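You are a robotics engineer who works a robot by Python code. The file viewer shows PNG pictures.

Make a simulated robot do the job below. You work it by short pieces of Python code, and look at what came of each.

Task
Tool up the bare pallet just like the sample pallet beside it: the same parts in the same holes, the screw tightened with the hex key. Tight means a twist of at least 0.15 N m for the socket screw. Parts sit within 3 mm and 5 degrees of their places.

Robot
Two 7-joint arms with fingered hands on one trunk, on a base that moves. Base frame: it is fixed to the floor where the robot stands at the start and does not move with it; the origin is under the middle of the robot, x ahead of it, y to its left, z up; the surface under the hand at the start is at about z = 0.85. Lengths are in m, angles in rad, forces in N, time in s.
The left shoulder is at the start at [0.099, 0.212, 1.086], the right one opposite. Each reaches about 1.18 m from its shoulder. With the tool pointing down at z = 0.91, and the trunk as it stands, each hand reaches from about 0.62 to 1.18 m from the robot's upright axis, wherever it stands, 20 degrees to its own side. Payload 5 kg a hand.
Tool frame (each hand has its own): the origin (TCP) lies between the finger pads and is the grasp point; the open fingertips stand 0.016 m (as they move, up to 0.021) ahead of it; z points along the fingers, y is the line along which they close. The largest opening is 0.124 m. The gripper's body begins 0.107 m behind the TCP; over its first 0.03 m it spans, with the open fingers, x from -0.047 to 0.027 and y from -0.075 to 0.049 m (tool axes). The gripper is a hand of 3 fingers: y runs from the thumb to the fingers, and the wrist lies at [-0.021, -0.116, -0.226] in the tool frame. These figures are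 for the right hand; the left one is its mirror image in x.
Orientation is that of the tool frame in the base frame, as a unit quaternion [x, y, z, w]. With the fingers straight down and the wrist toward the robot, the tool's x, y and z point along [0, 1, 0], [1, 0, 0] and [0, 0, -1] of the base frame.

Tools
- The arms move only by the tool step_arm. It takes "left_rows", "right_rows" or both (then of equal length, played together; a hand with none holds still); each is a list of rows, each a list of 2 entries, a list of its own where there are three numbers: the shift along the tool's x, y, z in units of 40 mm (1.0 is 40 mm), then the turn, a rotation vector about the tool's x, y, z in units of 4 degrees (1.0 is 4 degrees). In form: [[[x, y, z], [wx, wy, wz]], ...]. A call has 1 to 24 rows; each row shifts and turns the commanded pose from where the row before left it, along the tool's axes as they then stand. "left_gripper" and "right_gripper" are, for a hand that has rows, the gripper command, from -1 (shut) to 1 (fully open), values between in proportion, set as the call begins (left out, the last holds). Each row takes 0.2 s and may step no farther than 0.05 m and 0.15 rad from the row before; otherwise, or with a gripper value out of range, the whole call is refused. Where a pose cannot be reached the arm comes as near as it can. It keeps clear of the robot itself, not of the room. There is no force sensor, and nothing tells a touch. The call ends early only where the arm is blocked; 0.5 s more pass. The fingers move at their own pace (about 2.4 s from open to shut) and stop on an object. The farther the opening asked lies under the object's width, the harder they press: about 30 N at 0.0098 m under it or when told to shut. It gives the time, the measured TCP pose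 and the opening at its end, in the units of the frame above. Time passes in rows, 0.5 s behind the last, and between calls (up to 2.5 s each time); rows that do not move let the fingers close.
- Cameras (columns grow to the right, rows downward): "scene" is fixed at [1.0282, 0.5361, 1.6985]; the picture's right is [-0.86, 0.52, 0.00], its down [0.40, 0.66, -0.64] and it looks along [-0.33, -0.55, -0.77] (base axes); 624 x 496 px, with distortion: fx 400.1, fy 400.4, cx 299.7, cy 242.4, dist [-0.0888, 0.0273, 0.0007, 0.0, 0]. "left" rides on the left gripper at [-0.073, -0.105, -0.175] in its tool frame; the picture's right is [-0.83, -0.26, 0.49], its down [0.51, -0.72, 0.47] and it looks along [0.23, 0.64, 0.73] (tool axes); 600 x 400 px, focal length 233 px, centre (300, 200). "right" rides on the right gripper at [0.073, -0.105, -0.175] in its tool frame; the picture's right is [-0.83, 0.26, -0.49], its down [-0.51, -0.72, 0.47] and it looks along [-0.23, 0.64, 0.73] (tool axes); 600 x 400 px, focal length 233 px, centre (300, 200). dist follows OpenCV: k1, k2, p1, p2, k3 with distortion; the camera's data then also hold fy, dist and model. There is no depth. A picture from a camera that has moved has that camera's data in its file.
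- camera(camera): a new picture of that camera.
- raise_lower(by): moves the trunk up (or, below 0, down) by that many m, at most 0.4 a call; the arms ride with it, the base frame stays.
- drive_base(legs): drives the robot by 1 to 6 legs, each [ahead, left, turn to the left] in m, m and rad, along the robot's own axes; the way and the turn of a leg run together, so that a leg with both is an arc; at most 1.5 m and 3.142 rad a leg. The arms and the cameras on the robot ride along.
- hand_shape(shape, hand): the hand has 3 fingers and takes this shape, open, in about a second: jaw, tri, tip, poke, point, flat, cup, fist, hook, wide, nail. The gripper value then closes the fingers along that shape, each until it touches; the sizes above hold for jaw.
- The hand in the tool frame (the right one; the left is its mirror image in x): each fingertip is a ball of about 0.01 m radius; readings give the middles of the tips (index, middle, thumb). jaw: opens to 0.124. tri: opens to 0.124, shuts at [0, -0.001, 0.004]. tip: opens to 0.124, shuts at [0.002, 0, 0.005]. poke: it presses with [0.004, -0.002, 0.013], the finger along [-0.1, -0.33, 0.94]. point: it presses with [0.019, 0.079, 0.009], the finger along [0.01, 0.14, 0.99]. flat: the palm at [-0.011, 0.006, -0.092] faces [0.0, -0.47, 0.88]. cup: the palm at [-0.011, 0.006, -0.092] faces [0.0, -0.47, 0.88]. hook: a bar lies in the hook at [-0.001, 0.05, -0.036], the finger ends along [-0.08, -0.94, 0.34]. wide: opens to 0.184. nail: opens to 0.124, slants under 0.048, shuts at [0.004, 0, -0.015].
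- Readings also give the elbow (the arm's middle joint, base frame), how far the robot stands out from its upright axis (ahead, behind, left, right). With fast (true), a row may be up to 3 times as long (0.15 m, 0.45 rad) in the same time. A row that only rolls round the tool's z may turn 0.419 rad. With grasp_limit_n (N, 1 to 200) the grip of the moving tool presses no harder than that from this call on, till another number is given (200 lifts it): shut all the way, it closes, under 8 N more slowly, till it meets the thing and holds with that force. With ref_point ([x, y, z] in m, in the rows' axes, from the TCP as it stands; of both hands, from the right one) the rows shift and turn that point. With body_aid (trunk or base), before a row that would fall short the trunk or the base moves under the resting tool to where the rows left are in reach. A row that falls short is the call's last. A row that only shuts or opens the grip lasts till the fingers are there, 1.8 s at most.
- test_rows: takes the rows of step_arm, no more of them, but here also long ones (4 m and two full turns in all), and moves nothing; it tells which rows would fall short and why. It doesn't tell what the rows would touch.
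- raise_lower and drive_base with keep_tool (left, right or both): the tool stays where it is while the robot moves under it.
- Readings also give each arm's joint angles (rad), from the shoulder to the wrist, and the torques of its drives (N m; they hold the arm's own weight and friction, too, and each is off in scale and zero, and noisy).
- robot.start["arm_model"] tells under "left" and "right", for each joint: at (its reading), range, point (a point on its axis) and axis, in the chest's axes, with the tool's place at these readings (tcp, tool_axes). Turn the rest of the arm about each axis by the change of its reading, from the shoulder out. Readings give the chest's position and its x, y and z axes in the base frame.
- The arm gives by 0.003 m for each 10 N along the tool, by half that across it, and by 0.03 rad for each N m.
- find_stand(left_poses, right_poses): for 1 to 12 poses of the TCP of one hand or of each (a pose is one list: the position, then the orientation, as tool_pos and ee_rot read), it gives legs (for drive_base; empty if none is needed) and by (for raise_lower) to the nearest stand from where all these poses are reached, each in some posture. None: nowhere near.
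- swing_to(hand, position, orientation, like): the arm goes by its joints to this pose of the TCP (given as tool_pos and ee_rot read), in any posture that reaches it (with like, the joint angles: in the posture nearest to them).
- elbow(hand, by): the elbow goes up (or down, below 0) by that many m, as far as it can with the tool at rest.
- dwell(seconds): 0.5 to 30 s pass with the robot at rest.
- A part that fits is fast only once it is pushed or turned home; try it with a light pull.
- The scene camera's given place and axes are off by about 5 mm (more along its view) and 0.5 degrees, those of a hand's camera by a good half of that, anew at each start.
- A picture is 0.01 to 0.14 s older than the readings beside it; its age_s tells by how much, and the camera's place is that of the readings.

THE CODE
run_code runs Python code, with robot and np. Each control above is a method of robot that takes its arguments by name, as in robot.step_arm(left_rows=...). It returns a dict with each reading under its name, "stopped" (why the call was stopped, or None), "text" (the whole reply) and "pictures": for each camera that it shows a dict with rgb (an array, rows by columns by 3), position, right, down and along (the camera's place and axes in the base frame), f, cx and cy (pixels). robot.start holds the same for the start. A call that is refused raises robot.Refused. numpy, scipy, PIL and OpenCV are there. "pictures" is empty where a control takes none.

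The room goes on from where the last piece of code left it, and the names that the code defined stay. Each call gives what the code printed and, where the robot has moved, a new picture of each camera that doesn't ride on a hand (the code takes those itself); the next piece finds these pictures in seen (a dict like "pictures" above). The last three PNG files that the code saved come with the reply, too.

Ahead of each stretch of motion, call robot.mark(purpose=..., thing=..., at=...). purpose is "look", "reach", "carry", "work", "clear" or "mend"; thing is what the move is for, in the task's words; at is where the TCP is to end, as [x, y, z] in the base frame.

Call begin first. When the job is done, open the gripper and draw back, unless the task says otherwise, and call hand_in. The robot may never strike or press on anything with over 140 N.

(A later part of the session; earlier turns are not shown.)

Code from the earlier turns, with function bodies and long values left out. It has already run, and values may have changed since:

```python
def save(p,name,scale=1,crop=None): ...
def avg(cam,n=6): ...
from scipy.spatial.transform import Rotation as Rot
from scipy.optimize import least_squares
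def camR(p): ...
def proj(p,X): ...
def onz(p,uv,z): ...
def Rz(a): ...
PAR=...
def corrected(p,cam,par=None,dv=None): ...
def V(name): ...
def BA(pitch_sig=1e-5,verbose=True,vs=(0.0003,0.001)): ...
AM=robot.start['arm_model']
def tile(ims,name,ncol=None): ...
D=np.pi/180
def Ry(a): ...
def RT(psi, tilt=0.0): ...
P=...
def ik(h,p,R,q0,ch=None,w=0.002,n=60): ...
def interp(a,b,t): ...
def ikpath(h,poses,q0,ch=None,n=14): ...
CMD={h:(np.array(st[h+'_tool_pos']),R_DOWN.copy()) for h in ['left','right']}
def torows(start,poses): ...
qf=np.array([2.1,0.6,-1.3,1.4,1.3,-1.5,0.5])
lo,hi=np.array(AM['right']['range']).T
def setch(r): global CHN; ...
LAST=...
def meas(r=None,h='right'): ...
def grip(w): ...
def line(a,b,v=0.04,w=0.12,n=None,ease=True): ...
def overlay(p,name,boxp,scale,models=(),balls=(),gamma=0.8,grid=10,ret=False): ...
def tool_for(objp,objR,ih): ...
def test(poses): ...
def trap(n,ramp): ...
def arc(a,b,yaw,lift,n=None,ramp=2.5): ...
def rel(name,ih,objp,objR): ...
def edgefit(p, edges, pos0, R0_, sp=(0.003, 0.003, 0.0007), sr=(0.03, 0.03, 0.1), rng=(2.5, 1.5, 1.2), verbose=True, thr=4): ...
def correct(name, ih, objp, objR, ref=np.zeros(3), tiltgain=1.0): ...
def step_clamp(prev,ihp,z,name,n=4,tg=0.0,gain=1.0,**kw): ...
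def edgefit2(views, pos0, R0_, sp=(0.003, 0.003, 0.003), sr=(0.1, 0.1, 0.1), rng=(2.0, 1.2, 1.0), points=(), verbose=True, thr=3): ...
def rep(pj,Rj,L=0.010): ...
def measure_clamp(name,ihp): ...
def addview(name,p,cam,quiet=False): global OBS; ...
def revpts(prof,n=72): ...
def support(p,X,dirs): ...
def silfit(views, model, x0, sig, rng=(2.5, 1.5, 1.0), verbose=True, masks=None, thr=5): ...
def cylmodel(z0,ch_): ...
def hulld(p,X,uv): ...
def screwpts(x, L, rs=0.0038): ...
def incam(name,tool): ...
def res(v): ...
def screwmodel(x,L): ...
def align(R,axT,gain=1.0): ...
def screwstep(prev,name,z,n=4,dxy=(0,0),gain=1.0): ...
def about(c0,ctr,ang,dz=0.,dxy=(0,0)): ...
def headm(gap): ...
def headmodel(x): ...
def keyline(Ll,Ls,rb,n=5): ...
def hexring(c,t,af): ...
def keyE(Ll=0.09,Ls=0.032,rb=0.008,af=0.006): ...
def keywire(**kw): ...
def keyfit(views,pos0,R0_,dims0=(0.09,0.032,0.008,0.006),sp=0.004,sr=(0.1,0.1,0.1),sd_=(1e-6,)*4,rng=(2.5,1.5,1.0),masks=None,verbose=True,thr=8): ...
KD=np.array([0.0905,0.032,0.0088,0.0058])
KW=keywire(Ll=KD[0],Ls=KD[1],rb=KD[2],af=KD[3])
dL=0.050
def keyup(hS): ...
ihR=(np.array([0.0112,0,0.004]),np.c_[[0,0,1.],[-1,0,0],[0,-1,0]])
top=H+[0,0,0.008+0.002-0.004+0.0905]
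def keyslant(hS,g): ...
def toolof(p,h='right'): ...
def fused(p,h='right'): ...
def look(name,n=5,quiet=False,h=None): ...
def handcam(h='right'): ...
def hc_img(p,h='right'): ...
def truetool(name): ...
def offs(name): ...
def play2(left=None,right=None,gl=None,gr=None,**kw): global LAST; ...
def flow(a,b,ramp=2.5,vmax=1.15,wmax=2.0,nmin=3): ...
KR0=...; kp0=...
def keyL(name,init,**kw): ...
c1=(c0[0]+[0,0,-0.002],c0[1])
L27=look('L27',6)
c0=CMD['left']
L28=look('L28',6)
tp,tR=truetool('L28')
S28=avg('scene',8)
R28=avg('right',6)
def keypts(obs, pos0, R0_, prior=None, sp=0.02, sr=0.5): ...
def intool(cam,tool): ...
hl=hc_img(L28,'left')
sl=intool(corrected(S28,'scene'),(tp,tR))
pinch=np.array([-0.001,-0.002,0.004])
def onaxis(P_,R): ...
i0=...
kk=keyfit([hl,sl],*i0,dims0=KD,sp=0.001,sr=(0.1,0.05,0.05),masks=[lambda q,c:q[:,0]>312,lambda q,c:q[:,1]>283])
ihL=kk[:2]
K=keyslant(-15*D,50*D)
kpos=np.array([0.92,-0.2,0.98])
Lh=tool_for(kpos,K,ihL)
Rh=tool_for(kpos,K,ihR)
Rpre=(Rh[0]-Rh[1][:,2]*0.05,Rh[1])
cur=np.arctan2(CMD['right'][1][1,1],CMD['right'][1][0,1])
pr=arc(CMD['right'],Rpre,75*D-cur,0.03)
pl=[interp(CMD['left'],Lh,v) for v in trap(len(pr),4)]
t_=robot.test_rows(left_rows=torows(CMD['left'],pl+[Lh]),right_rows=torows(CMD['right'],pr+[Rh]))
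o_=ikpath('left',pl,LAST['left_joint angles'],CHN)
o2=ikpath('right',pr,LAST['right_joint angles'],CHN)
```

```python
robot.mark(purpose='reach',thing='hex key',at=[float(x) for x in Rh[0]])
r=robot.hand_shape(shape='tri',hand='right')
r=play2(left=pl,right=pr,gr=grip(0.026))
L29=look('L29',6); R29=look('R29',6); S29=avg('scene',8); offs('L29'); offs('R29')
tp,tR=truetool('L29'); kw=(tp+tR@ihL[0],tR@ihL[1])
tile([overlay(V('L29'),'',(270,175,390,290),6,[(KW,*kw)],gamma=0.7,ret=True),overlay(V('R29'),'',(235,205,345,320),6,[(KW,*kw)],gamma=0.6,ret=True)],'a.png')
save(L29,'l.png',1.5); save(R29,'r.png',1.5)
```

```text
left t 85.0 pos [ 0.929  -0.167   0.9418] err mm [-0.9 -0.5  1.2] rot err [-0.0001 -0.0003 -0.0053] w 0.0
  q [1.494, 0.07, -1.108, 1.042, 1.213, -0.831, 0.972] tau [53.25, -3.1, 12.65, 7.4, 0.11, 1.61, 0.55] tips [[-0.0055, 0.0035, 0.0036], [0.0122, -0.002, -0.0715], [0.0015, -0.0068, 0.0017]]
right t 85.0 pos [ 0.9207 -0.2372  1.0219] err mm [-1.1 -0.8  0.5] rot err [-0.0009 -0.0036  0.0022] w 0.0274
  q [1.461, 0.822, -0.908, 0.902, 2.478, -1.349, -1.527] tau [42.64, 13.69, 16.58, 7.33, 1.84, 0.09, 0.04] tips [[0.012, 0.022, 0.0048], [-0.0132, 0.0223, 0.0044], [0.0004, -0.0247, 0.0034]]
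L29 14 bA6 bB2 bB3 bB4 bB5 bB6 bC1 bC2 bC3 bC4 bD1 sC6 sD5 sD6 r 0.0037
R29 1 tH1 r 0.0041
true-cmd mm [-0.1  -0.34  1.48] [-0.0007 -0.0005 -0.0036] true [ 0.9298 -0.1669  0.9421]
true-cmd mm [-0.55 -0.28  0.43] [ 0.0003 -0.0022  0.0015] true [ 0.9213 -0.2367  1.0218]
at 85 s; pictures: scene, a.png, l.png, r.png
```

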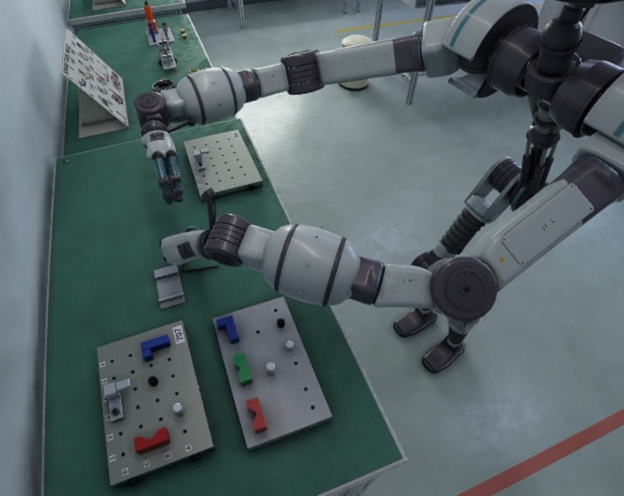

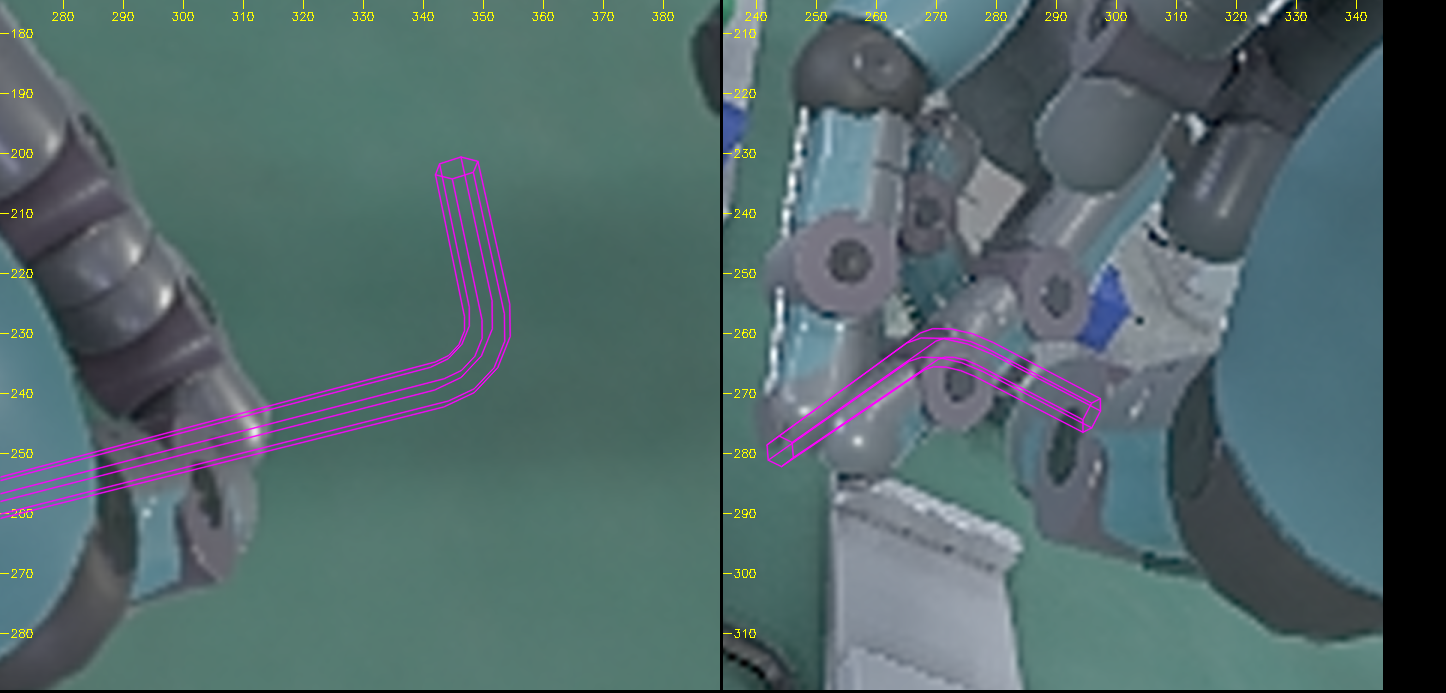

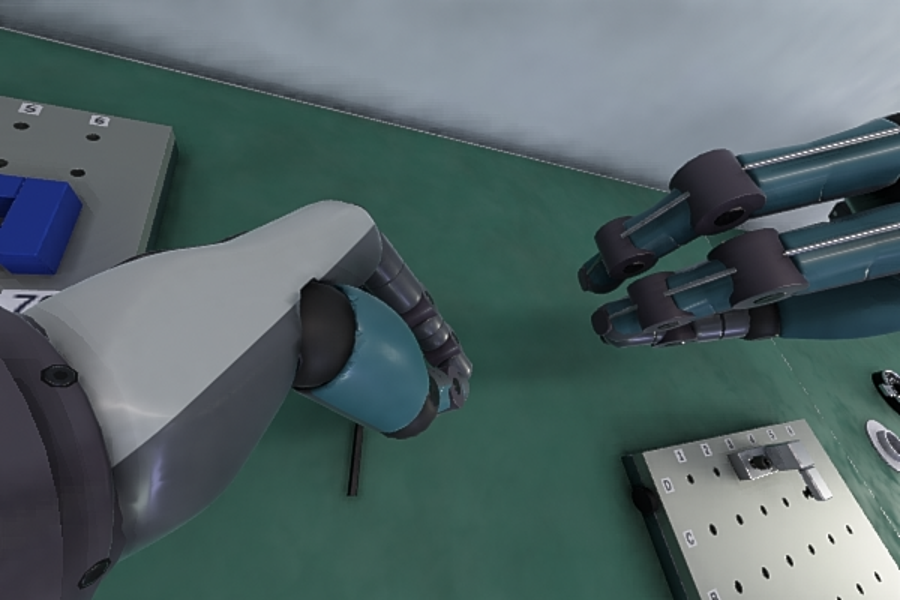

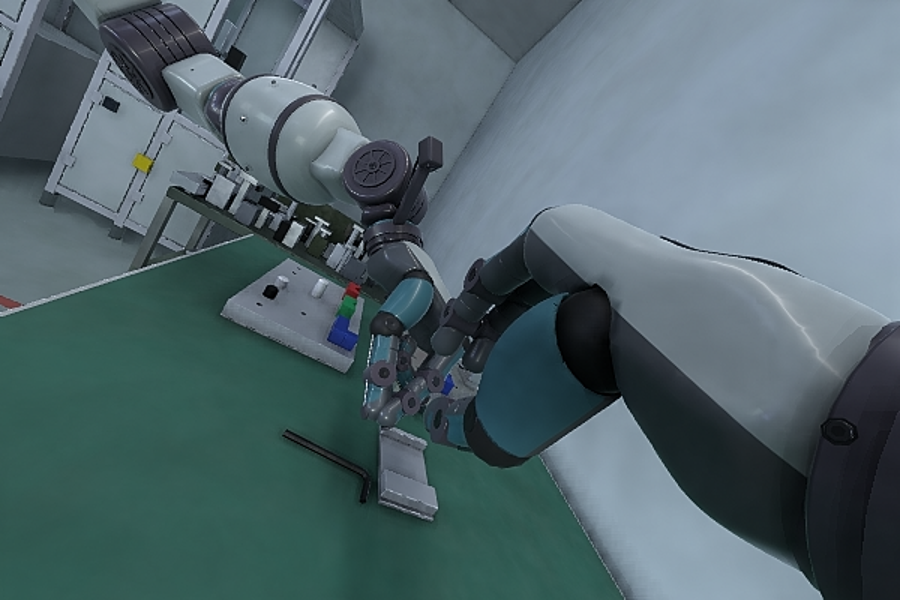

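```python
d=BA(vs=(0.0008,0.002),verbose=False); print(PAR['left'],PAR['right'],np.abs(d['L29']).max())
Sq=corrected(S29,'scene')
tile([overlay(V('R29'),'',(180,275,300,355),7,gamma=0.6,ret=True),overlay(V('L29'),'',(215,275,260,340),9,gamma=0.6,ret=True),overlay(Sq,'',(165,245,225,290),10,gamma=0.6,ret=True)],'a.png')
print(onz(V('R29'),[(189,289),(243,316),(242,334)],0.852),onz(V('L29'),[(234.5,330)],0.852),onz(Sq,[(216,266)],0.852))
```

```text
[-0.0003 -0.0024 -0.0013 -0.0032  0.0023  0.0012] [-0.0026 -0.0032 -0.001  -0.0009  0.006   0.0035] 0.13148266763687388
[[ 0.886  -0.1134  0.852 ]
 [ 0.9683 -0.1416  0.852 ]
 [ 0.9626 -0.173   0.852 ]] [[ 0.8853 -0.1119  0.852 ]] [[ 0.8898 -0.1141  0.852 ]]
at 85 s; pictures: none, as the robot has not moved
```

```python
K1=Rz(161*D); k1=np.array([0.971,-0.142,0.852])
k1,K1,_=keyfit([V('R29'),V('L29'),Sq],k1,K1,dims0=KD,sp=0.003,sr=(0.01,0.01,0.05),rng=(3.5,2.5,1.5,1),masks=[None,lambda q,c:q[:,1]>290,lambda q,c:(q[:,0]>197)&(q[:,1]>264)]); print(k1,np.arctan2(K1[1,0],K1[0,0])/D)
tile([overlay(V('R29'),'',(180,275,300,355),7,[(KW,k1,K1)],gamma=0.6,ret=True),overlay(V('L29'),'',(215,275,260,340),9,[(KW,k1,K1)],gamma=0.6,ret=True)],'a.png')
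setch(LAST); print(LAST['robot x, y, heading'])
def moved(ch,b0,leg):
    c=np.array([b0[0],b0[1],0]); R=Rz(leg[2]); return dict(p=c+Rz(b0[2])@[leg[0],leg[1],0]+R@(ch['p']-c),R=R@ch['R'])
h1=np.arctan2(K1[1,0],K1[0,0]); gN=np.array([-0.004,0,-0.0055]); dL=0.058
RLp=RT(h1-90*D); pLp=k1+K1[:,0]*dL-RLp@gN
loL,hiL=np.array(AM['left']['range']).T
S_=np.array([-0.990,0,0.139]); L_=np.array([0.139,0,0.990]); ihR=(np.array([0.0085,0,0.005])-0.0034*L_-0.0019*S_,np.c_[L_,S_,np.cross(L_,S_)]); print(ihR)
for leg in [(0.045,0.007,-0.21),(0.06,0,-0.21),(0.06,-0.03,-0.15),(0.06,-0.06,0),(0.07,0,-0.28)]:
    ch=moved(CHN,LAST['robot x, y, heading'],leg); out=[]
    o_=ikpath('left',[interp(CMD['left'],(pLp,RLp),t) for t in np.linspace(0,1,10)],LAST['left_joint angles'],ch,n=22); print(leg,'left',o_[-1][0].round(2),round(o_[-1][1],4))
    q0,e=ik('right',np.array([0.85,-0.1,0.95]),RT(0),qf,ch,n=60)
    PP={'V_up':P['V_up'],'V_put':P['V_put'],'L_put':P['L_put'],'s+100':tool_for(top,keyup(10*D),ihR),'s-140':tool_for(top,keyup(-230*D),ihR)}
    for k,v in PP.items():
        q,e=ikpath('right',[interp((np.array([0.85,-0.1,0.95]),RT(0)),v,t) for t in np.linspace(0,1,7)],q0,ch,n=22)[-1]
        m_=np.minimum(q-lo,hi-q); out.append('%s j%d %.2f e%.3f'%(k,m_.argmin()+1,m_.min(),e))
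    print('   ',' | '.join(out))
```

```text
d mm [-0.44 -1.28 -0.44] deg [ 0.18 -0.5   0.34] dims [90.5 32.   8.8  5.8] sd [0.21 0.49 0.4 ] [0.53 0.34 0.39] [(130, 0.23), (45, 0.31), (63, 0.35)]
[ 0.9718 -0.1409  0.8516] 161.34267505378676
[0.0728, 0.1206, -0.002]
(array([0.0099, 0.    , 0.0014]), array([[ 0.139 , -0.99  ,  0.    ],
       [ 0.    ,  0.    , -0.9994],
       [ 0.99  ,  0.139 ,  0.    ]]))
(0.045, 0.007, -0.21) left [ 1.64 -0.08 -1.45  0.84  0.77 -1.92  2.32] 0.0
    V_up j2 0.23 e0.000 | V_put j6 0.11 e0.000 | L_put j6 0.46 e0.000 | s+100 j6 0.31 e0.000 | s-140 j6 0.01 e0.000
(0.06, 0, -0.21) left [ 1.63 -0.04 -1.47  0.94  0.8  -1.95  2.37] 0.0
    V_up j2 0.24 e0.000 | V_put j6 0.10 e0.000 | L_put j6 0.49 e0.000 | s+100 j6 0.34 e0.000 | s-140 j6 0.02 e0.000
(0.06, -0.03, -0.15) left [ 1.64 -0.05 -1.49  0.97  0.81 -1.94  2.36] 0.0
    V_up j2 0.25 e0.000 | V_put j6 0.08 e0.000 | L_put j6 0.58 e0.000 | s+100 j6 0.40 e0.000 | s-140 j6 0.02 e0.000
(0.06, -0.06, 0) left [ 1.64 -0.19 -1.53  0.9   0.78 -1.9   2.29] 0.0
    V_up j2 0.39 e0.000 | V_put j6 0.07 e0.000 | L_put j5 0.60 e0.000 | s+100 j6 0.50 e0.000 | s-140 j6 0.00 e0.001
(0.07, 0, -0.28) left [ 1.63  0.07 -1.47  1.05  0.84 -1.98  2.44] 0.0
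    V_up j2 0.16 e0.000 | V_put j6 0.10 e0.000 | L_put j6 0.47 e0.000 | s+100 j6 0.33 e0.000 | s-140 j6 0.02 e0.000
at 85 s; pictures: a.png
```

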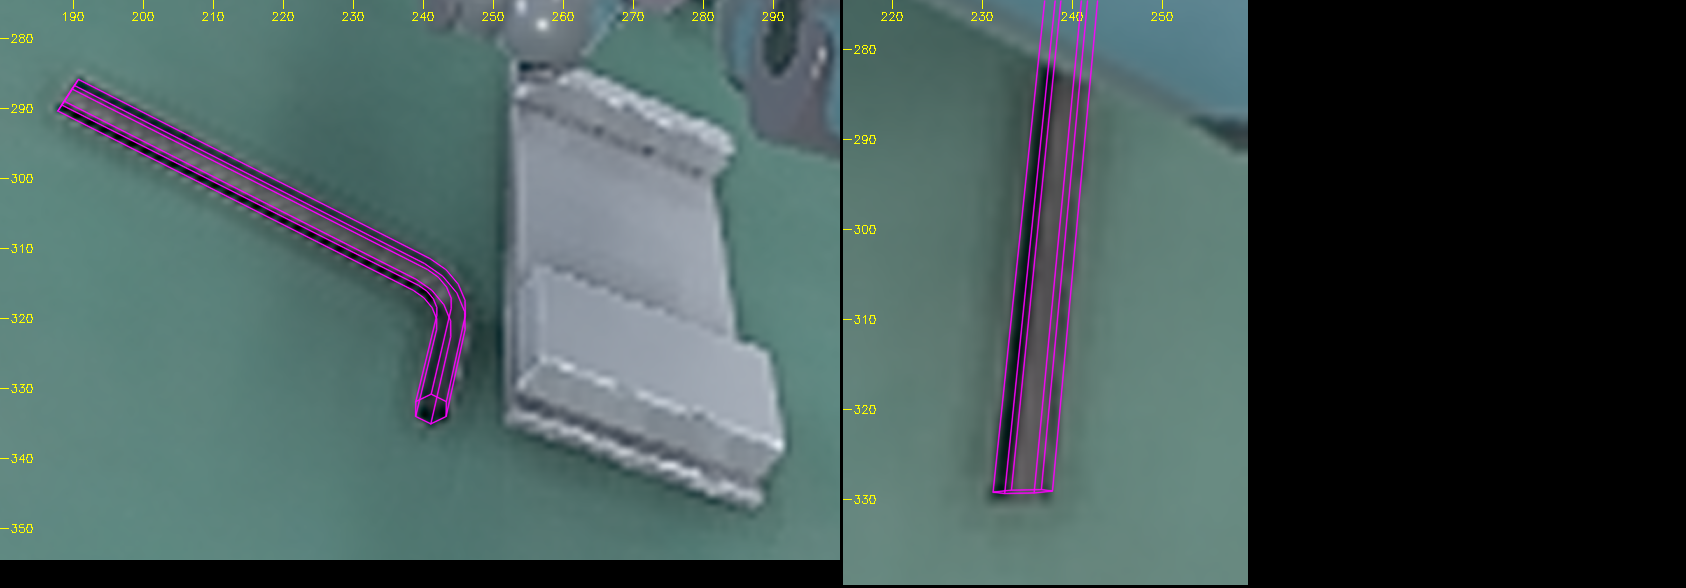

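```python
robot.mark(purpose='mend',thing='hex key',at=[float(x) for x in pLp])
b0=LAST['robot x, y, heading']
r=robot.drive_base(legs=[[0.045,0.007,-0.21]],keep_tool='left'); LAST=r; print(r['text'])
def resync(h):
    p=robot.camera(camera=h)['pictures'][h]; tp,tR=toolof(p,h); mp,mR=meas(None,h)
    CMD[h]=((tp+mp)/2,Rot.from_matrix([tR,mR]).mean().as_matrix())
print(CMD['left'][0],meas(None,'left')[0]); resync('right'); setch(LAST)
r=robot.hand_shape(shape='nail',hand='left'); LAST=r
pre=(pLp+[0,0,0.03],RLp); path=flow(CMD['left'],pre,ramp=3); print(len(path))
print(robot.test_rows(left_rows=torows(CMD['left'],path+[(pLp,RLp)]))['text'])
```

```text
time_s: 87.7
left_tool_pos: [0.929, -0.1689, 0.9408]
left_ee_rot: [0.656, 0.621, -0.387, 0.182]
left_grip_width: 0.0
left_shape: tip
left_fingertips: [[-0.0055, 0.0035, 0.0036], [0.0122, -0.002, -0.0715], [0.0015, -0.0068, 0.0017]]
left_joint angles: [1.4, 0.398, -1.061, 1.403, 1.059, -0.852, 1.253]
left_joint torques: [50.51, 1.96, 15.92, 6.75, -0.21, 1.55, 0.63]
left_elbow: [0.63, 0.3942, 1.0565]
right_tool_pos: [0.8732, -0.4057, 1.021]
right_ee_rot: [0.219, 0.914, 0.333, 0.082]
right_grip_width: 0.0274
right_shape: tri
right_fingertips: [[0.012, 0.022, 0.0048], [-0.0132, 0.0223, 0.0044], [0.0004, -0.0247, 0.0034]]
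right_joint angles: [1.464, 0.822, -0.908, 0.901, 2.477, -1.351, -1.525]
right_joint torques: [43.13, 13.61, 16.55, 7.09, 1.86, 0.02, 0.03]
right_elbow: [0.3623, -0.4862, 1.1377]
trunk travel left (down, up): [-0.475, 0.088]
robot x, y, heading: [0.1143, 0.1263, -0.213]
stands out: [0.927, 0.26, 0.464, 0.674]
chest position: [0.1541, 0.1147, 1.2913]
chest axes: [[0.9004, -0.1932, -0.3898], [0.2098, 0.9777, 0.0001], [0.3811, -0.0819, 0.9209]]
[ 0.9299 -0.1665  0.9406] [ 0.929  -0.1689  0.9408]
14
every row is in reach
left fingertips at the last pose, as now bent (base frame): [[0.937, -0.056, 0.845], [0.9, -0.123, 0.905], [0.89, -0.191, 0.846]]
at 89 s; pictures: scene
```

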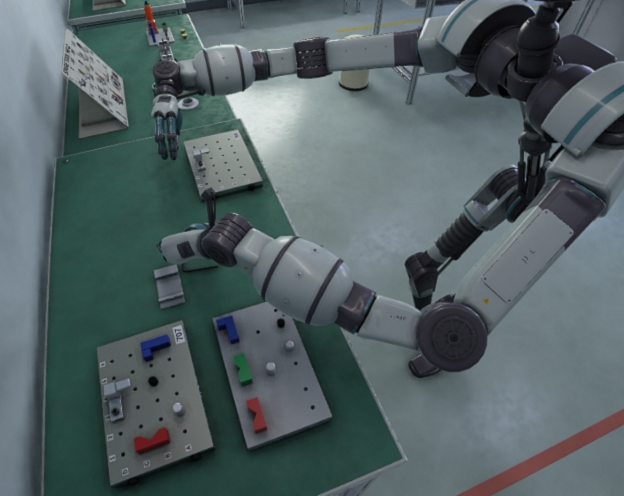

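```python
r=play2(left=path,gl=grip(0.016))
L30=look('L30',6); offs('L30'); tp,tR=truetool('L30')
i_=keyL('L30',(tR.T@(k1-tp),tR.T@K1),sp=0.0015,sr=(0.005,0.005,0.01),rng=(3.5,2.5,1.5)); print('grip point of key in tool',i_[0]+i_[1][:,0]*dL)
overlay(hc_img(L30,'left'),'a.png',(255,190,415,320),7,[(KW,*i_)],balls=[(np.array(t),0.0095) for t in LAST['left_fingertips'][::2]],gamma=0.7)
```

```text
left t 94.6 pos [ 0.9133 -0.1235  0.8775] err mm [ 0.2 -2.4  0.9] rot err [ 0.0027 -0.0085 -0.0099] w 0.0159
  q [1.641, -0.054, -1.388, 0.913, 0.719, -1.984, 2.306] tau [54.39, -2.8, 10.69, 4.52, -1.28, -0.78, 0.67] tips [[-0.0047, 0.0183, -0.0139], [0.0131, -0.0037, -0.0567], [-0.0027, -0.0191, -0.0156]]
L30 10 sA3 sA4 sC3 sC4 sC5 sC6 sD5 sD6 tC1 tC2 r 0.0037
true-cmd mm [ 0.07 -1.58  0.51] [ 0.002  -0.0072 -0.0089] true [ 0.9132 -0.1227  0.8771]
 d mm [ 0.02 -2.69 -0.17] deg [-0.01 -0.03 -0.21] dims [90.5 32.   8.8  5.8] sd [0.18 0.8  1.46] [0.29 0.29 0.41] [(49, 0.22)]
grip point of key in tool [-0.0032  0.0043  0.0252]
at 95 s; pictures: scene, a.png
```

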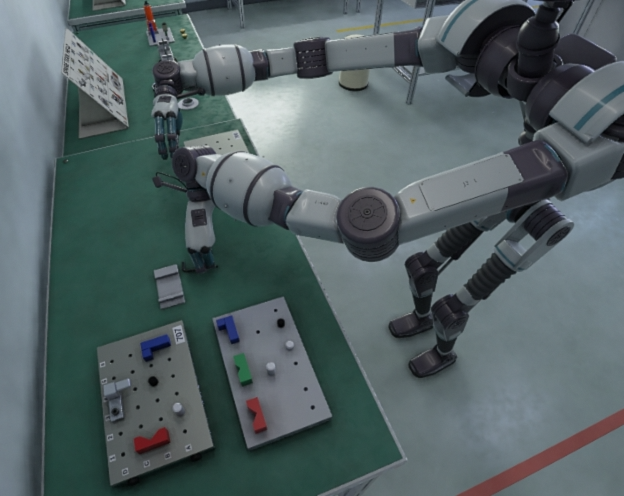

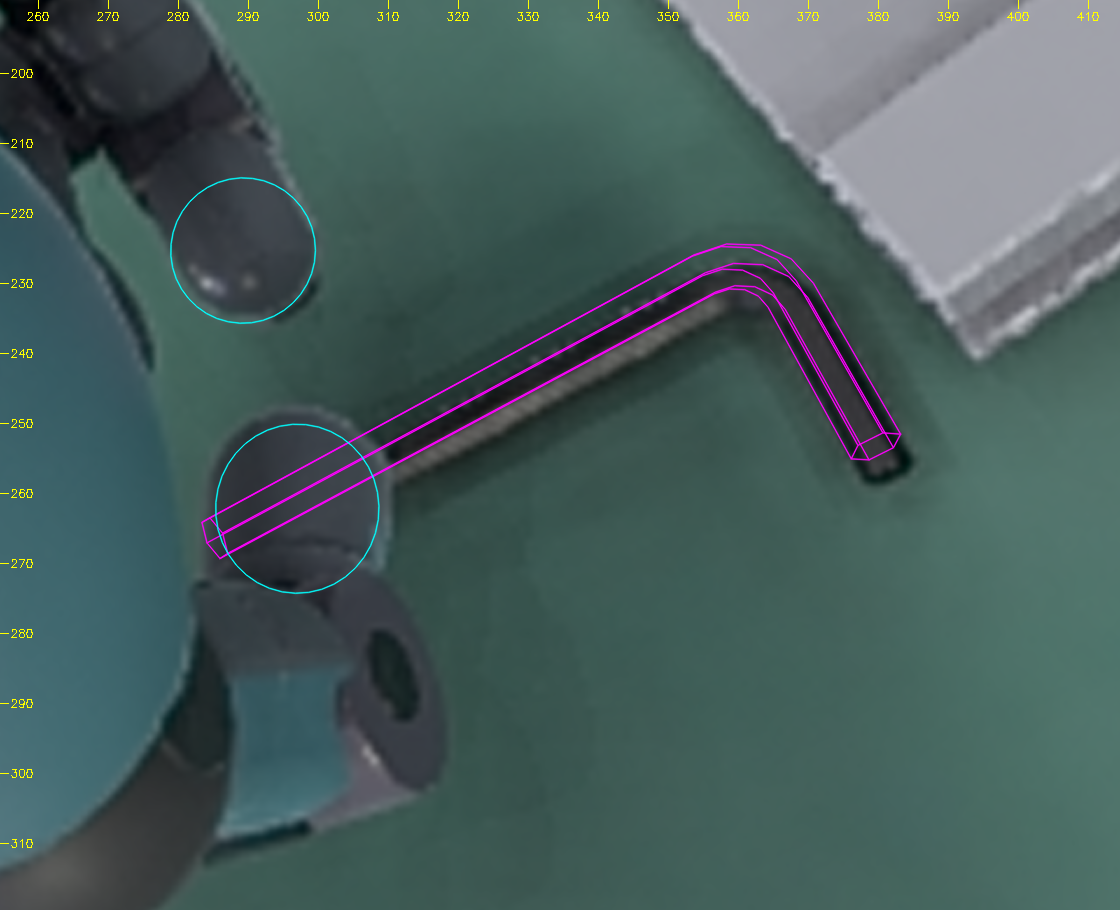

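```python
BA(vs=(0.0008,0.002),verbose=False); o=offs('L30')
RLp=RT(h1-90*D,1.5*D); gN=np.array([-0.004,-0.0005,-0.0062]); pLp=k1+K1[:,0]*dL-RLp@gN
r=play2(left=line(CMD['left'],(pLp-np.r_[o[:2],0]*0.8+[0,0,-0.0025],RLp),n=6))
L31=look('L31',6); BA(vs=(0.0008,0.002),verbose=False); offs('L31'); tp,tR=truetool('L31')
i_=(tR.T@(k1-tp),tR.T@K1); print('grip point of key in tool',i_[0]+i_[1][:,0]*dL)
overlay(hc_img(L31,'left'),'a.png',(255,190,395,290),8,[(KW,*i_)],balls=[(np.array(t),0.0095) for t in LAST['left_fingertips'][::2]],gamma=0.6)
```

```text
true-cmd mm [ 0.53 -1.92  1.07] [ 0.0019 -0.0085 -0.0084] true [ 0.9136 -0.123   0.8776]
left t 96.1 pos [ 0.9135 -0.1207  0.8448] err mm [ 0.6 -1.8  1.4] rot err [ 0.0012 -0.0059 -0.008 ] w 0.0158
  q [1.665, -0.075, -1.529, 0.85, 0.827, -1.908, 2.347] tau [51.02, -2.41, 10.02, 1.62, -1.09, -0.83, 0.62] tips [[-0.0047, 0.0183, -0.0139], [0.0131, -0.0037, -0.0567], [-0.0027, -0.0191, -0.0156]]
L31 4 sA3 sA4 sC3 sC6 r 0.0041
true-cmd mm [ 0.74 -3.09  1.76] [-0.0006 -0.0059 -0.0057] true [ 0.9136 -0.122   0.8452]
grip point of key in tool [-0.0032  0.0009 -0.0069]
at 96 s; pictures: scene, a.png
```

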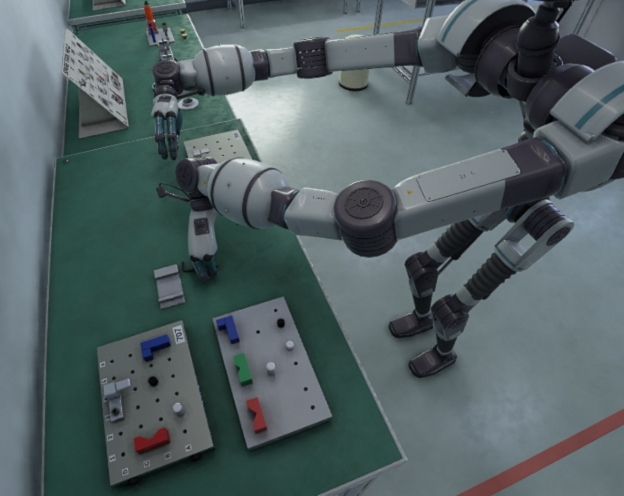

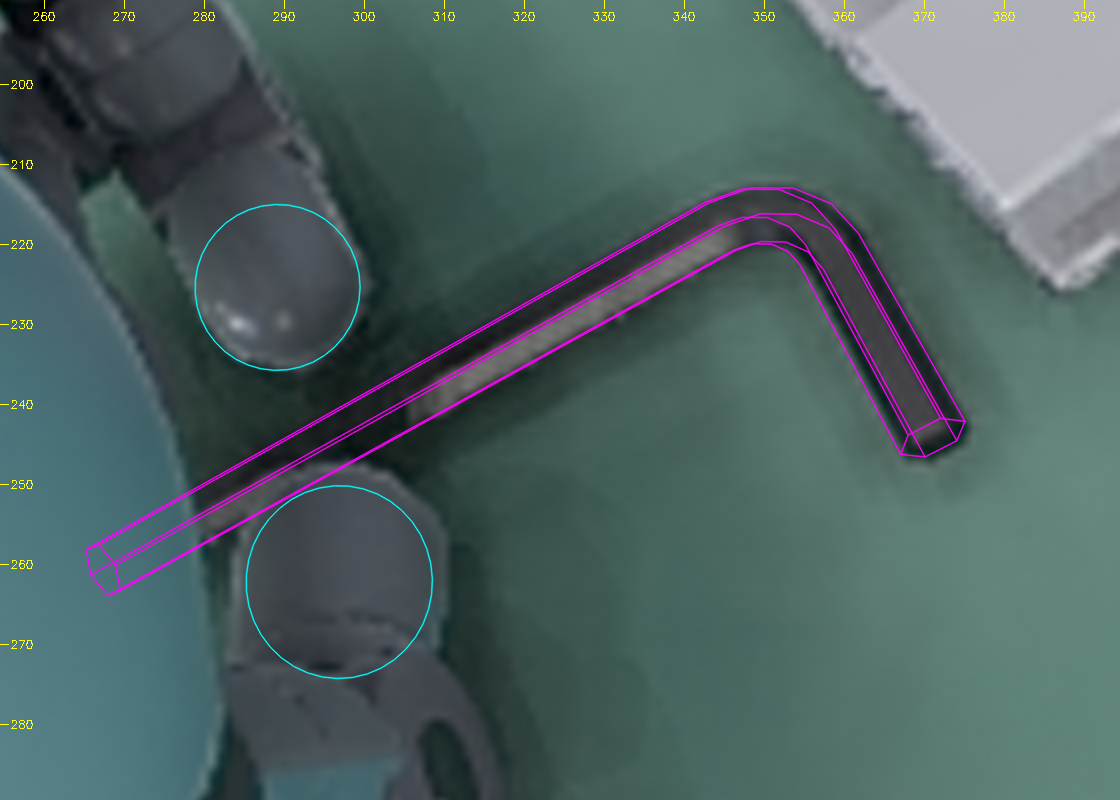

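```python
c0=CMD['left']; c1=(c0[0]+[0,0.0005,-0.0025],c0[1])
r=play2(left=[c1])
r=play2(left=[c1],gl=-1,grasp_limit_n=5)
L32=look('L32',4)
r=play2(left=[(c1[0]+[0,0,z],c1[1]) for z in [0.003,0.008,0.014,0.021,0.027,0.030]])
L33=look('L33',6); offs('L33'); S33=avg('scene',8); R33=look('R33',5)
tile([overlay(hc_img(p_,'left'),'',(265,195,395,285),6,[(KW,*i_)],balls=[(np.array(t),0.0095) for t in p_['tips'][::2]],gamma=0.6,ret=True) for p_ in (L32,L33)],'a.png')
save(R33,'r.png',2)
```

```text
left t 96.6 pos [ 0.9137 -0.1217  0.8452] err mm [ 0.8 -3.3  4.3] rot err [-0.0011 -0.0076 -0.0081] w 0.0162
  q [1.663, -0.073, -1.527, 0.855, 0.826, -1.906, 2.349] tau [48.72, -1.47, 9.79, 2.57, -0.6, -0.72, 0.64] tips [[-0.0046, 0.0179, -0.0152], [0.0131, -0.0037, -0.0567], [-0.0031, -0.0188, -0.0173]]
left t 97.3 pos [ 0.9122 -0.1204  0.8447] err mm [-0.7 -2.   3.8] rot err [-0.0011 -0.0076 -0.0041] w 0.0051
  q [1.663, -0.072, -1.527, 0.857, 0.826, -1.908, 2.351] tau [49.33, -2.06, 8.71, 2.03, -0.81, -0.32, 0.62] tips [[-0.0063, 0.0109, -0.0149], [0.0131, -0.0037, -0.0567], [-0.0016, -0.0128, -0.0173]]
L32 4 sA3 sA4 sC3 sC6 r 0.0042
left t 99.0 pos [ 0.9131 -0.1207  0.8708] err mm [ 0.2 -2.3 -0.1] rot err [-0.0007 -0.0056 -0.0061] w 0.0
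  q [1.717, -0.056, -1.571, 0.899, 0.906, -1.925, 2.374] tau [54.13, -2.79, 12.27, 0.63, -1.21, -0.87, 0.54] tips [[-0.0063, 0.0089, -0.0136], [0.0127, -0.0033, -0.0677], [-0.0025, -0.0117, -0.0169]]
L33 7 sA3 sA4 sC3 sC6 sD5 sD6 tC2 r 0.0039
true-cmd mm [ 0.14 -2.14  0.02] [-0.0007 -0.0048 -0.0045] true [ 0.913  -0.1206  0.8709]
R33 3 bC1 bD1 tH1 r 0.0041
at 99 s; pictures: scene, a.png, r.png
```

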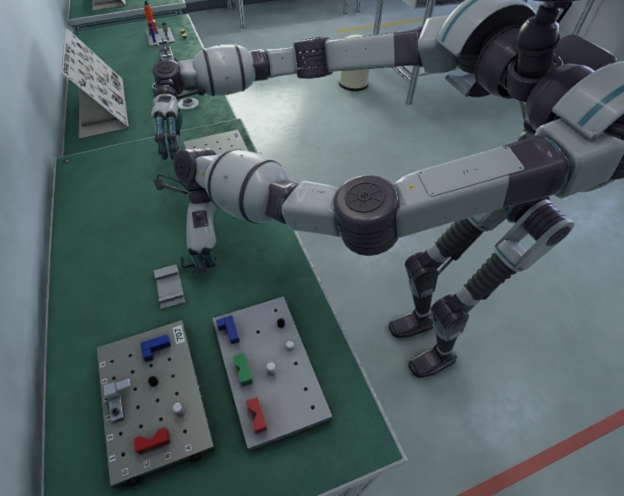

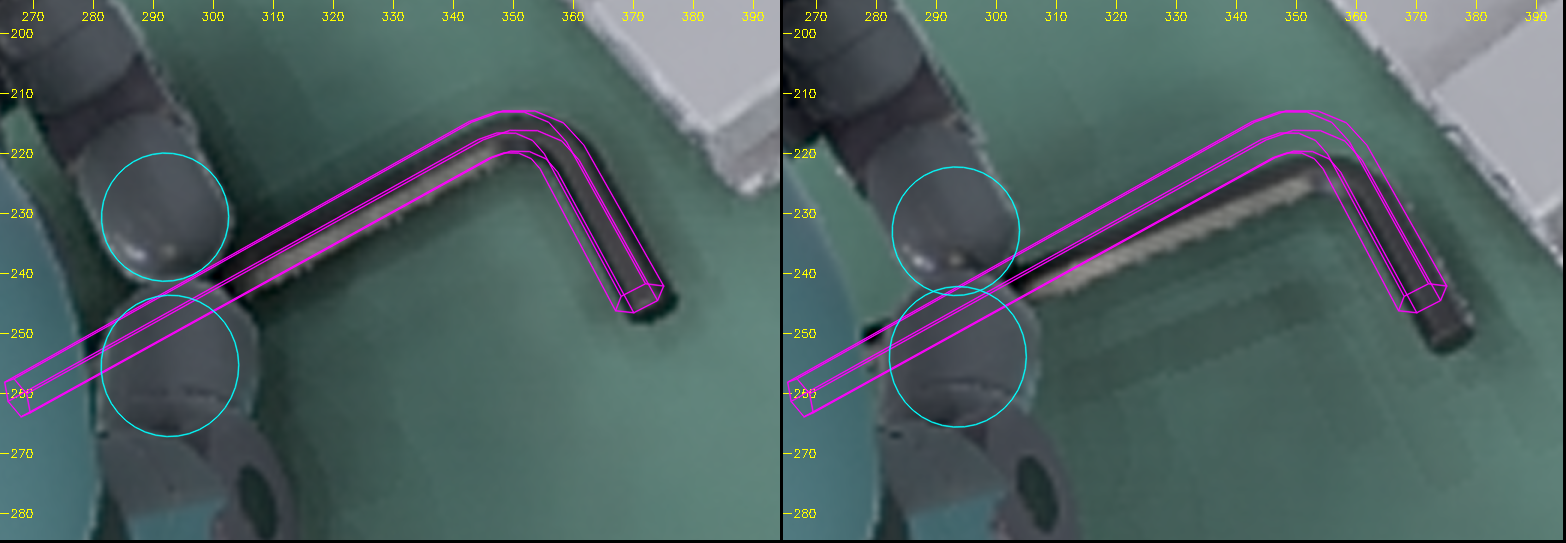

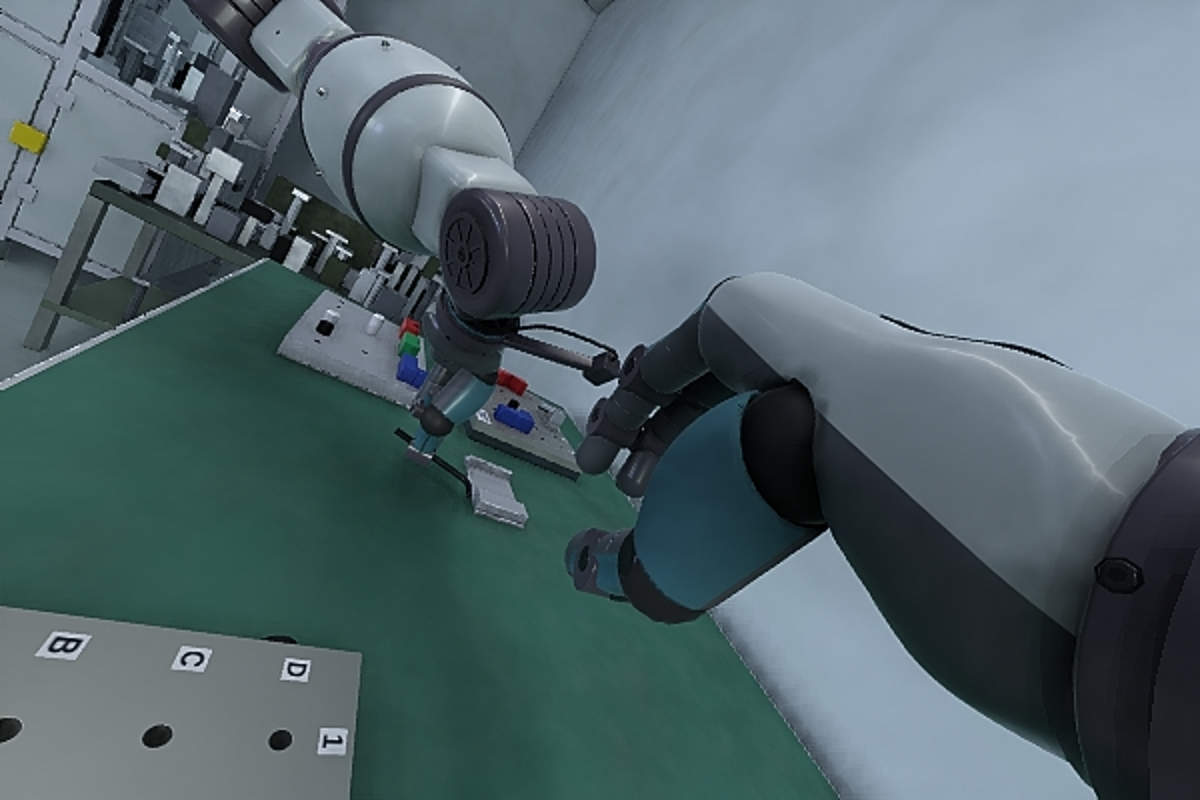

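```python
def greenimg(p,mix=0.0):
    a=np.asarray(p['rgb'],float); g=np.clip((a[...,1]-a[...,0])*4+20+mix*a.mean(2),0,255); q=dict(p); q['rgb']=np.repeat(g[...,None],3,2); return q
BA(vs=(0.0008,0.002),verbose=False)
tp,tR=truetool('L33'); hl=hc_img(L33,'left'); sl=intool(corrected(S33,'scene'),(tp,tR)); rl=intool(V('R33'),(tp,tR))
tile([overlay(rl,'',(190,205,245,260),12,gamma=0.6,ret=True),overlay(sl,'',(172,245,227,285),14,gamma=0.6,ret=True)],'b.png')
pinch=np.array([-0.004,-0.0015,-0.006])
i0=keypts([(hl,'S',(375.3,249.5)),(hl,'C',(357,223.5)),(hl,1,(312,240)),(rl,'L',(198.5,215.5))],*i_,prior=onaxis)
kk=keyfit([greenimg(hl),rl,sl],*i0,dims0=KD,sp=0.001,sr=(0.1,0.05,0.05),masks=[lambda q,c:q[:,0]>312,lambda q,c:(q[:,0]<205)|((q[:,0]>219)&(q[:,0]<232)),lambda q,c:q[:,0]<191]); ihL=kk[:2]; print(ihL,ihL[1].T@(pinch-ihL[0]))
tile([overlay(hl,'',(270,195,390,270),6,[(KW,*ihL)],gamma=0.7,ret=True),overlay(rl,'',(190,205,245,260),9,[(KW,*ihL)],gamma=0.6,ret=True),overlay(sl,'',(172,245,227,285),10,[(KW,*ihL)],gamma=0.6,ret=True)],'a.png')
```

```text
pts res [ 0.2 -0.1 -0.2  0.4 -0.4 -0.2  0.7  0.1 -0.8]
 d mm [-0.19  1.69  2.15] deg [ 1.7   0.78 -1.44] dims [90.5 32.   8.8  5.8] sd [0.16 0.25 0.27] [1.18 0.33 0.49] [(76, 0.24), (56, 0.22), (54, 0.26)]
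(array([-0.0612, -0.0018,  0.0045]), array([[ 0.9747, -0.0133, -0.2232],
       [ 0.0077, -0.9956,  0.0929],
       [-0.2234, -0.0923, -0.9703]])) [ 0.0581 -0.0001 -0.0025]
at 99 s; pictures: b.png
```

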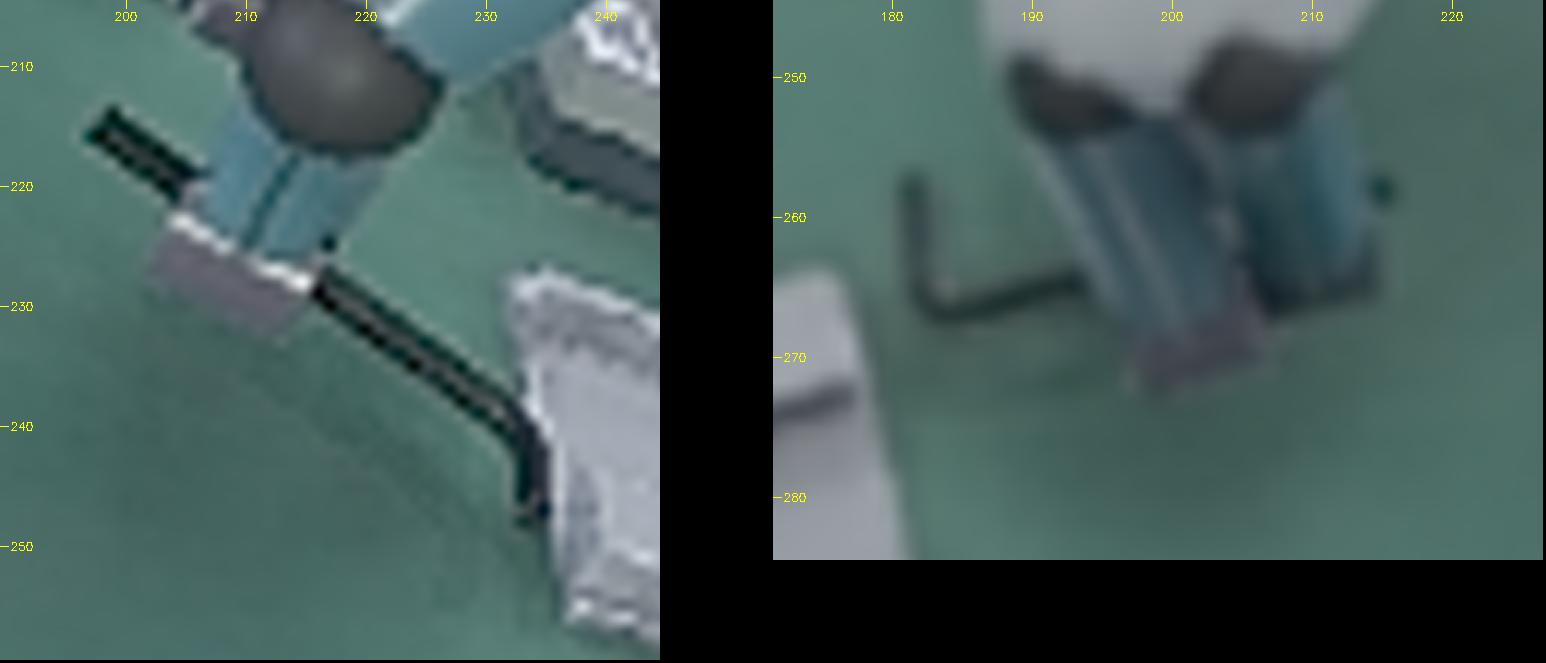

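```python
r=play2(left=[CMD['left']]*5,gl=-1,grasp_limit_n=11)
def leftkey(n,init,views='LRS',sr=(0.15,0.15,0.15)):
    Lp=look('L%d'%n,5,quiet=True); Rp_=look('R%d'%n,4,quiet=True); Sx=avg('scene',6); tp,tR=truetool('L%d'%n)
    return hc_img(Lp,'left'),intool(V('R%d'%n),(tp,tR)),intool(corrected(Sx,'scene'),(tp,tR))
hl,rl,sl=leftkey(34,ihL)
tile([overlay(hl,'',(270,195,390,270),6,[(KW,*ihL)],gamma=0.7,ret=True),overlay(rl,'',(190,205,245,260),9,[(KW,*ihL)],gamma=0.6,ret=True),overlay(sl,'',(172,245,227,285),10,[(KW,*ihL)],gamma=0.6,ret=True)],'a.png')
```

```text
left t 100.1 pos [ 0.9131 -0.1208  0.8706] err mm [ 0.2 -2.4 -0.3] rot err [-0.0004 -0.0037 -0.006 ] w 0.0
  q [1.717, -0.056, -1.571, 0.897, 0.906, -1.925, 2.372] tau [53.45, -1.89, 11.95, 2.03, -1.36, -0.88, 0.56] tips [[-0.0063, 0.0089, -0.0136], [0.0133, -0.0034, -0.0707], [-0.0025, -0.0117, -0.0169]]
at 100 s; pictures: scene
```

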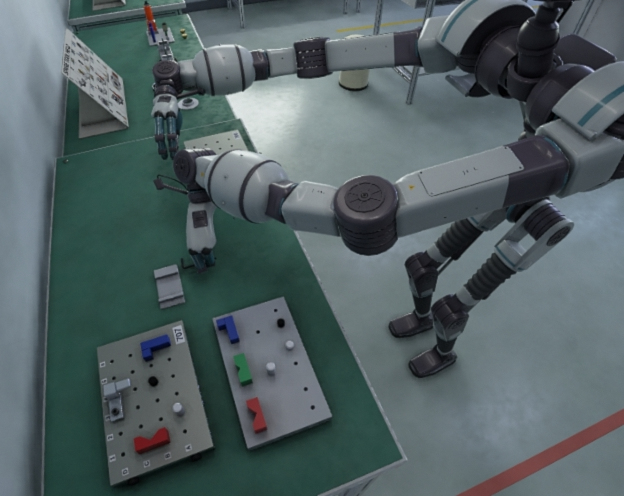

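View /workdir/runs/start0/a.png

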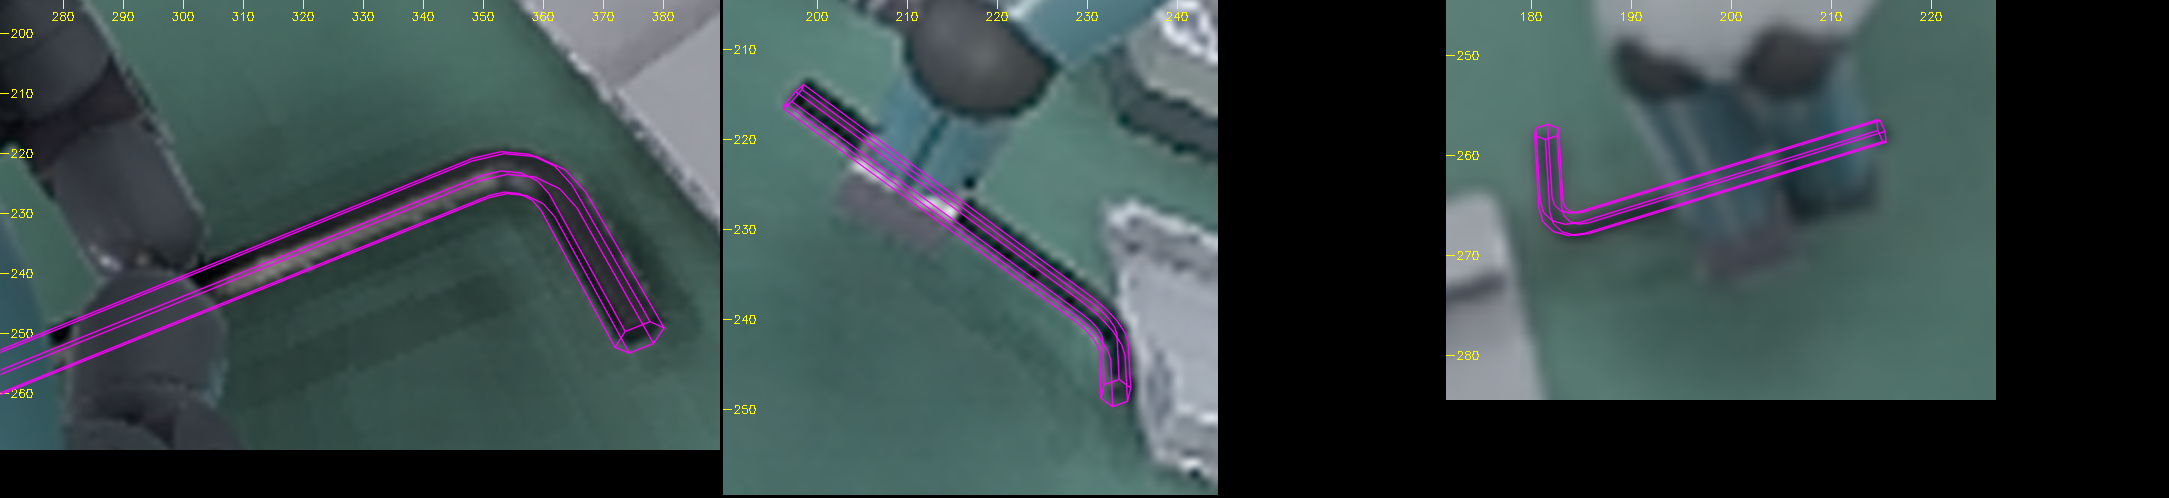

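```python
setch(LAST)
Uu,_,Vv=np.linalg.svd(ihR[1]); ihR=(ihR[0],Uu@Vv)
def keyslant2(hS,g):
    y=np.array([np.cos(hS),np.sin(hS),0]); l=np.array([np.sin(hS),-np.cos(hS),0]); x=l*np.cos(g)+np.array([0,0,-1.])*np.sin(g); return np.c_[x,y,np.cross(x,y)]
qL=LAST['left_joint angles']; qR=LAST['right_joint angles']
for kpos in [(0.93,-0.2,0.97)]:
  for hS in [-109,-125,-140]:
   for g in [45,60,75]:
    K=keyslant2(hS*D,g*D); Lh=tool_for(np.array(kpos),K,ihL); Rh=tool_for(np.array(kpos),K,ihR)
    o_=ikpath('left',[interp(CMD['left'],Lh,t) for t in np.linspace(0,1,6)],qL,CHN,n=20)
    o2=ikpath('right',[interp(CMD['right'],Rh,t) for t in np.linspace(0,1,8)],qR,CHN,n=20)
    print(kpos,hS,g,'L',o_[-1][0].round(2),round(max(e for q,e in o_),3),'R',o2[-1][0].round(2),round(max(e for q,e in o2),3))
```

```text
(0.93, -0.2, 0.97) -109 45 L [ 1.35 -0.04 -1.33  1.3  -0.26 -1.93  2.83] 0.0 R [ 1.86  0.26 -1.47  0.69  1.42 -1.7   0.45] 0.0
(0.93, -0.2, 0.97) -109 60 L [ 1.17 -0.09 -1.18  1.21 -0.7  -1.75  2.91] 0.0 R [ 1.82  0.44 -1.41  1.08  1.23 -1.58  0.68] 0.0
(0.93, -0.2, 0.97) -109 75 L [ 1.   -0.22 -0.9   1.05 -1.21 -1.5   3.  ] 0.025 R [ 1.74  0.54 -1.32  1.36  0.97 -1.5   0.84] 0.0
(0.93, -0.2, 0.97) -125 45 L [ 1.32  0.12 -1.32  1.5  -0.27 -1.71  2.7 ] 0.0 R [ 1.85  0.31 -1.45  0.74  1.46 -1.71  0.73] 0.0
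(0.93, -0.2, 0.97) -125 60 L [ 1.14  0.07 -1.19  1.43 -0.64 -1.52  2.82] 0.0 R [ 1.82  0.44 -1.41  1.09  1.24 -1.62  0.95] 0.0
(0.93, -0.2, 0.97) -125 75 L [ 0.97 -0.04 -0.96  1.28 -1.09 -1.27  3.  ] 0.006 R [ 1.75  0.51 -1.34  1.34  0.95 -1.6   1.11] 0.0
(0.93, -0.2, 0.97) -140 45 L [ 1.3   0.26 -1.31  1.62 -0.23 -1.45  2.59] 0.0 R [ 1.84  0.37 -1.44  0.82  1.49 -1.71  1.01] 0.0
(0.93, -0.2, 0.97) -140 60 L [ 1.12  0.2  -1.16  1.54 -0.58 -1.24  2.74] 0.0 R [ 1.82  0.45 -1.41  1.1   1.26 -1.66  1.21] 0.0
(0.93, -0.2, 0.97) -140 75 L [ 0.95  0.09 -0.96  1.4  -1.   -1.    2.99] 0.0 R [ 1.76  0.49 -1.35  1.31  0.96 -1.7   1.35] 0.0
at 100 s; pictures: none, as the robot has not moved
```

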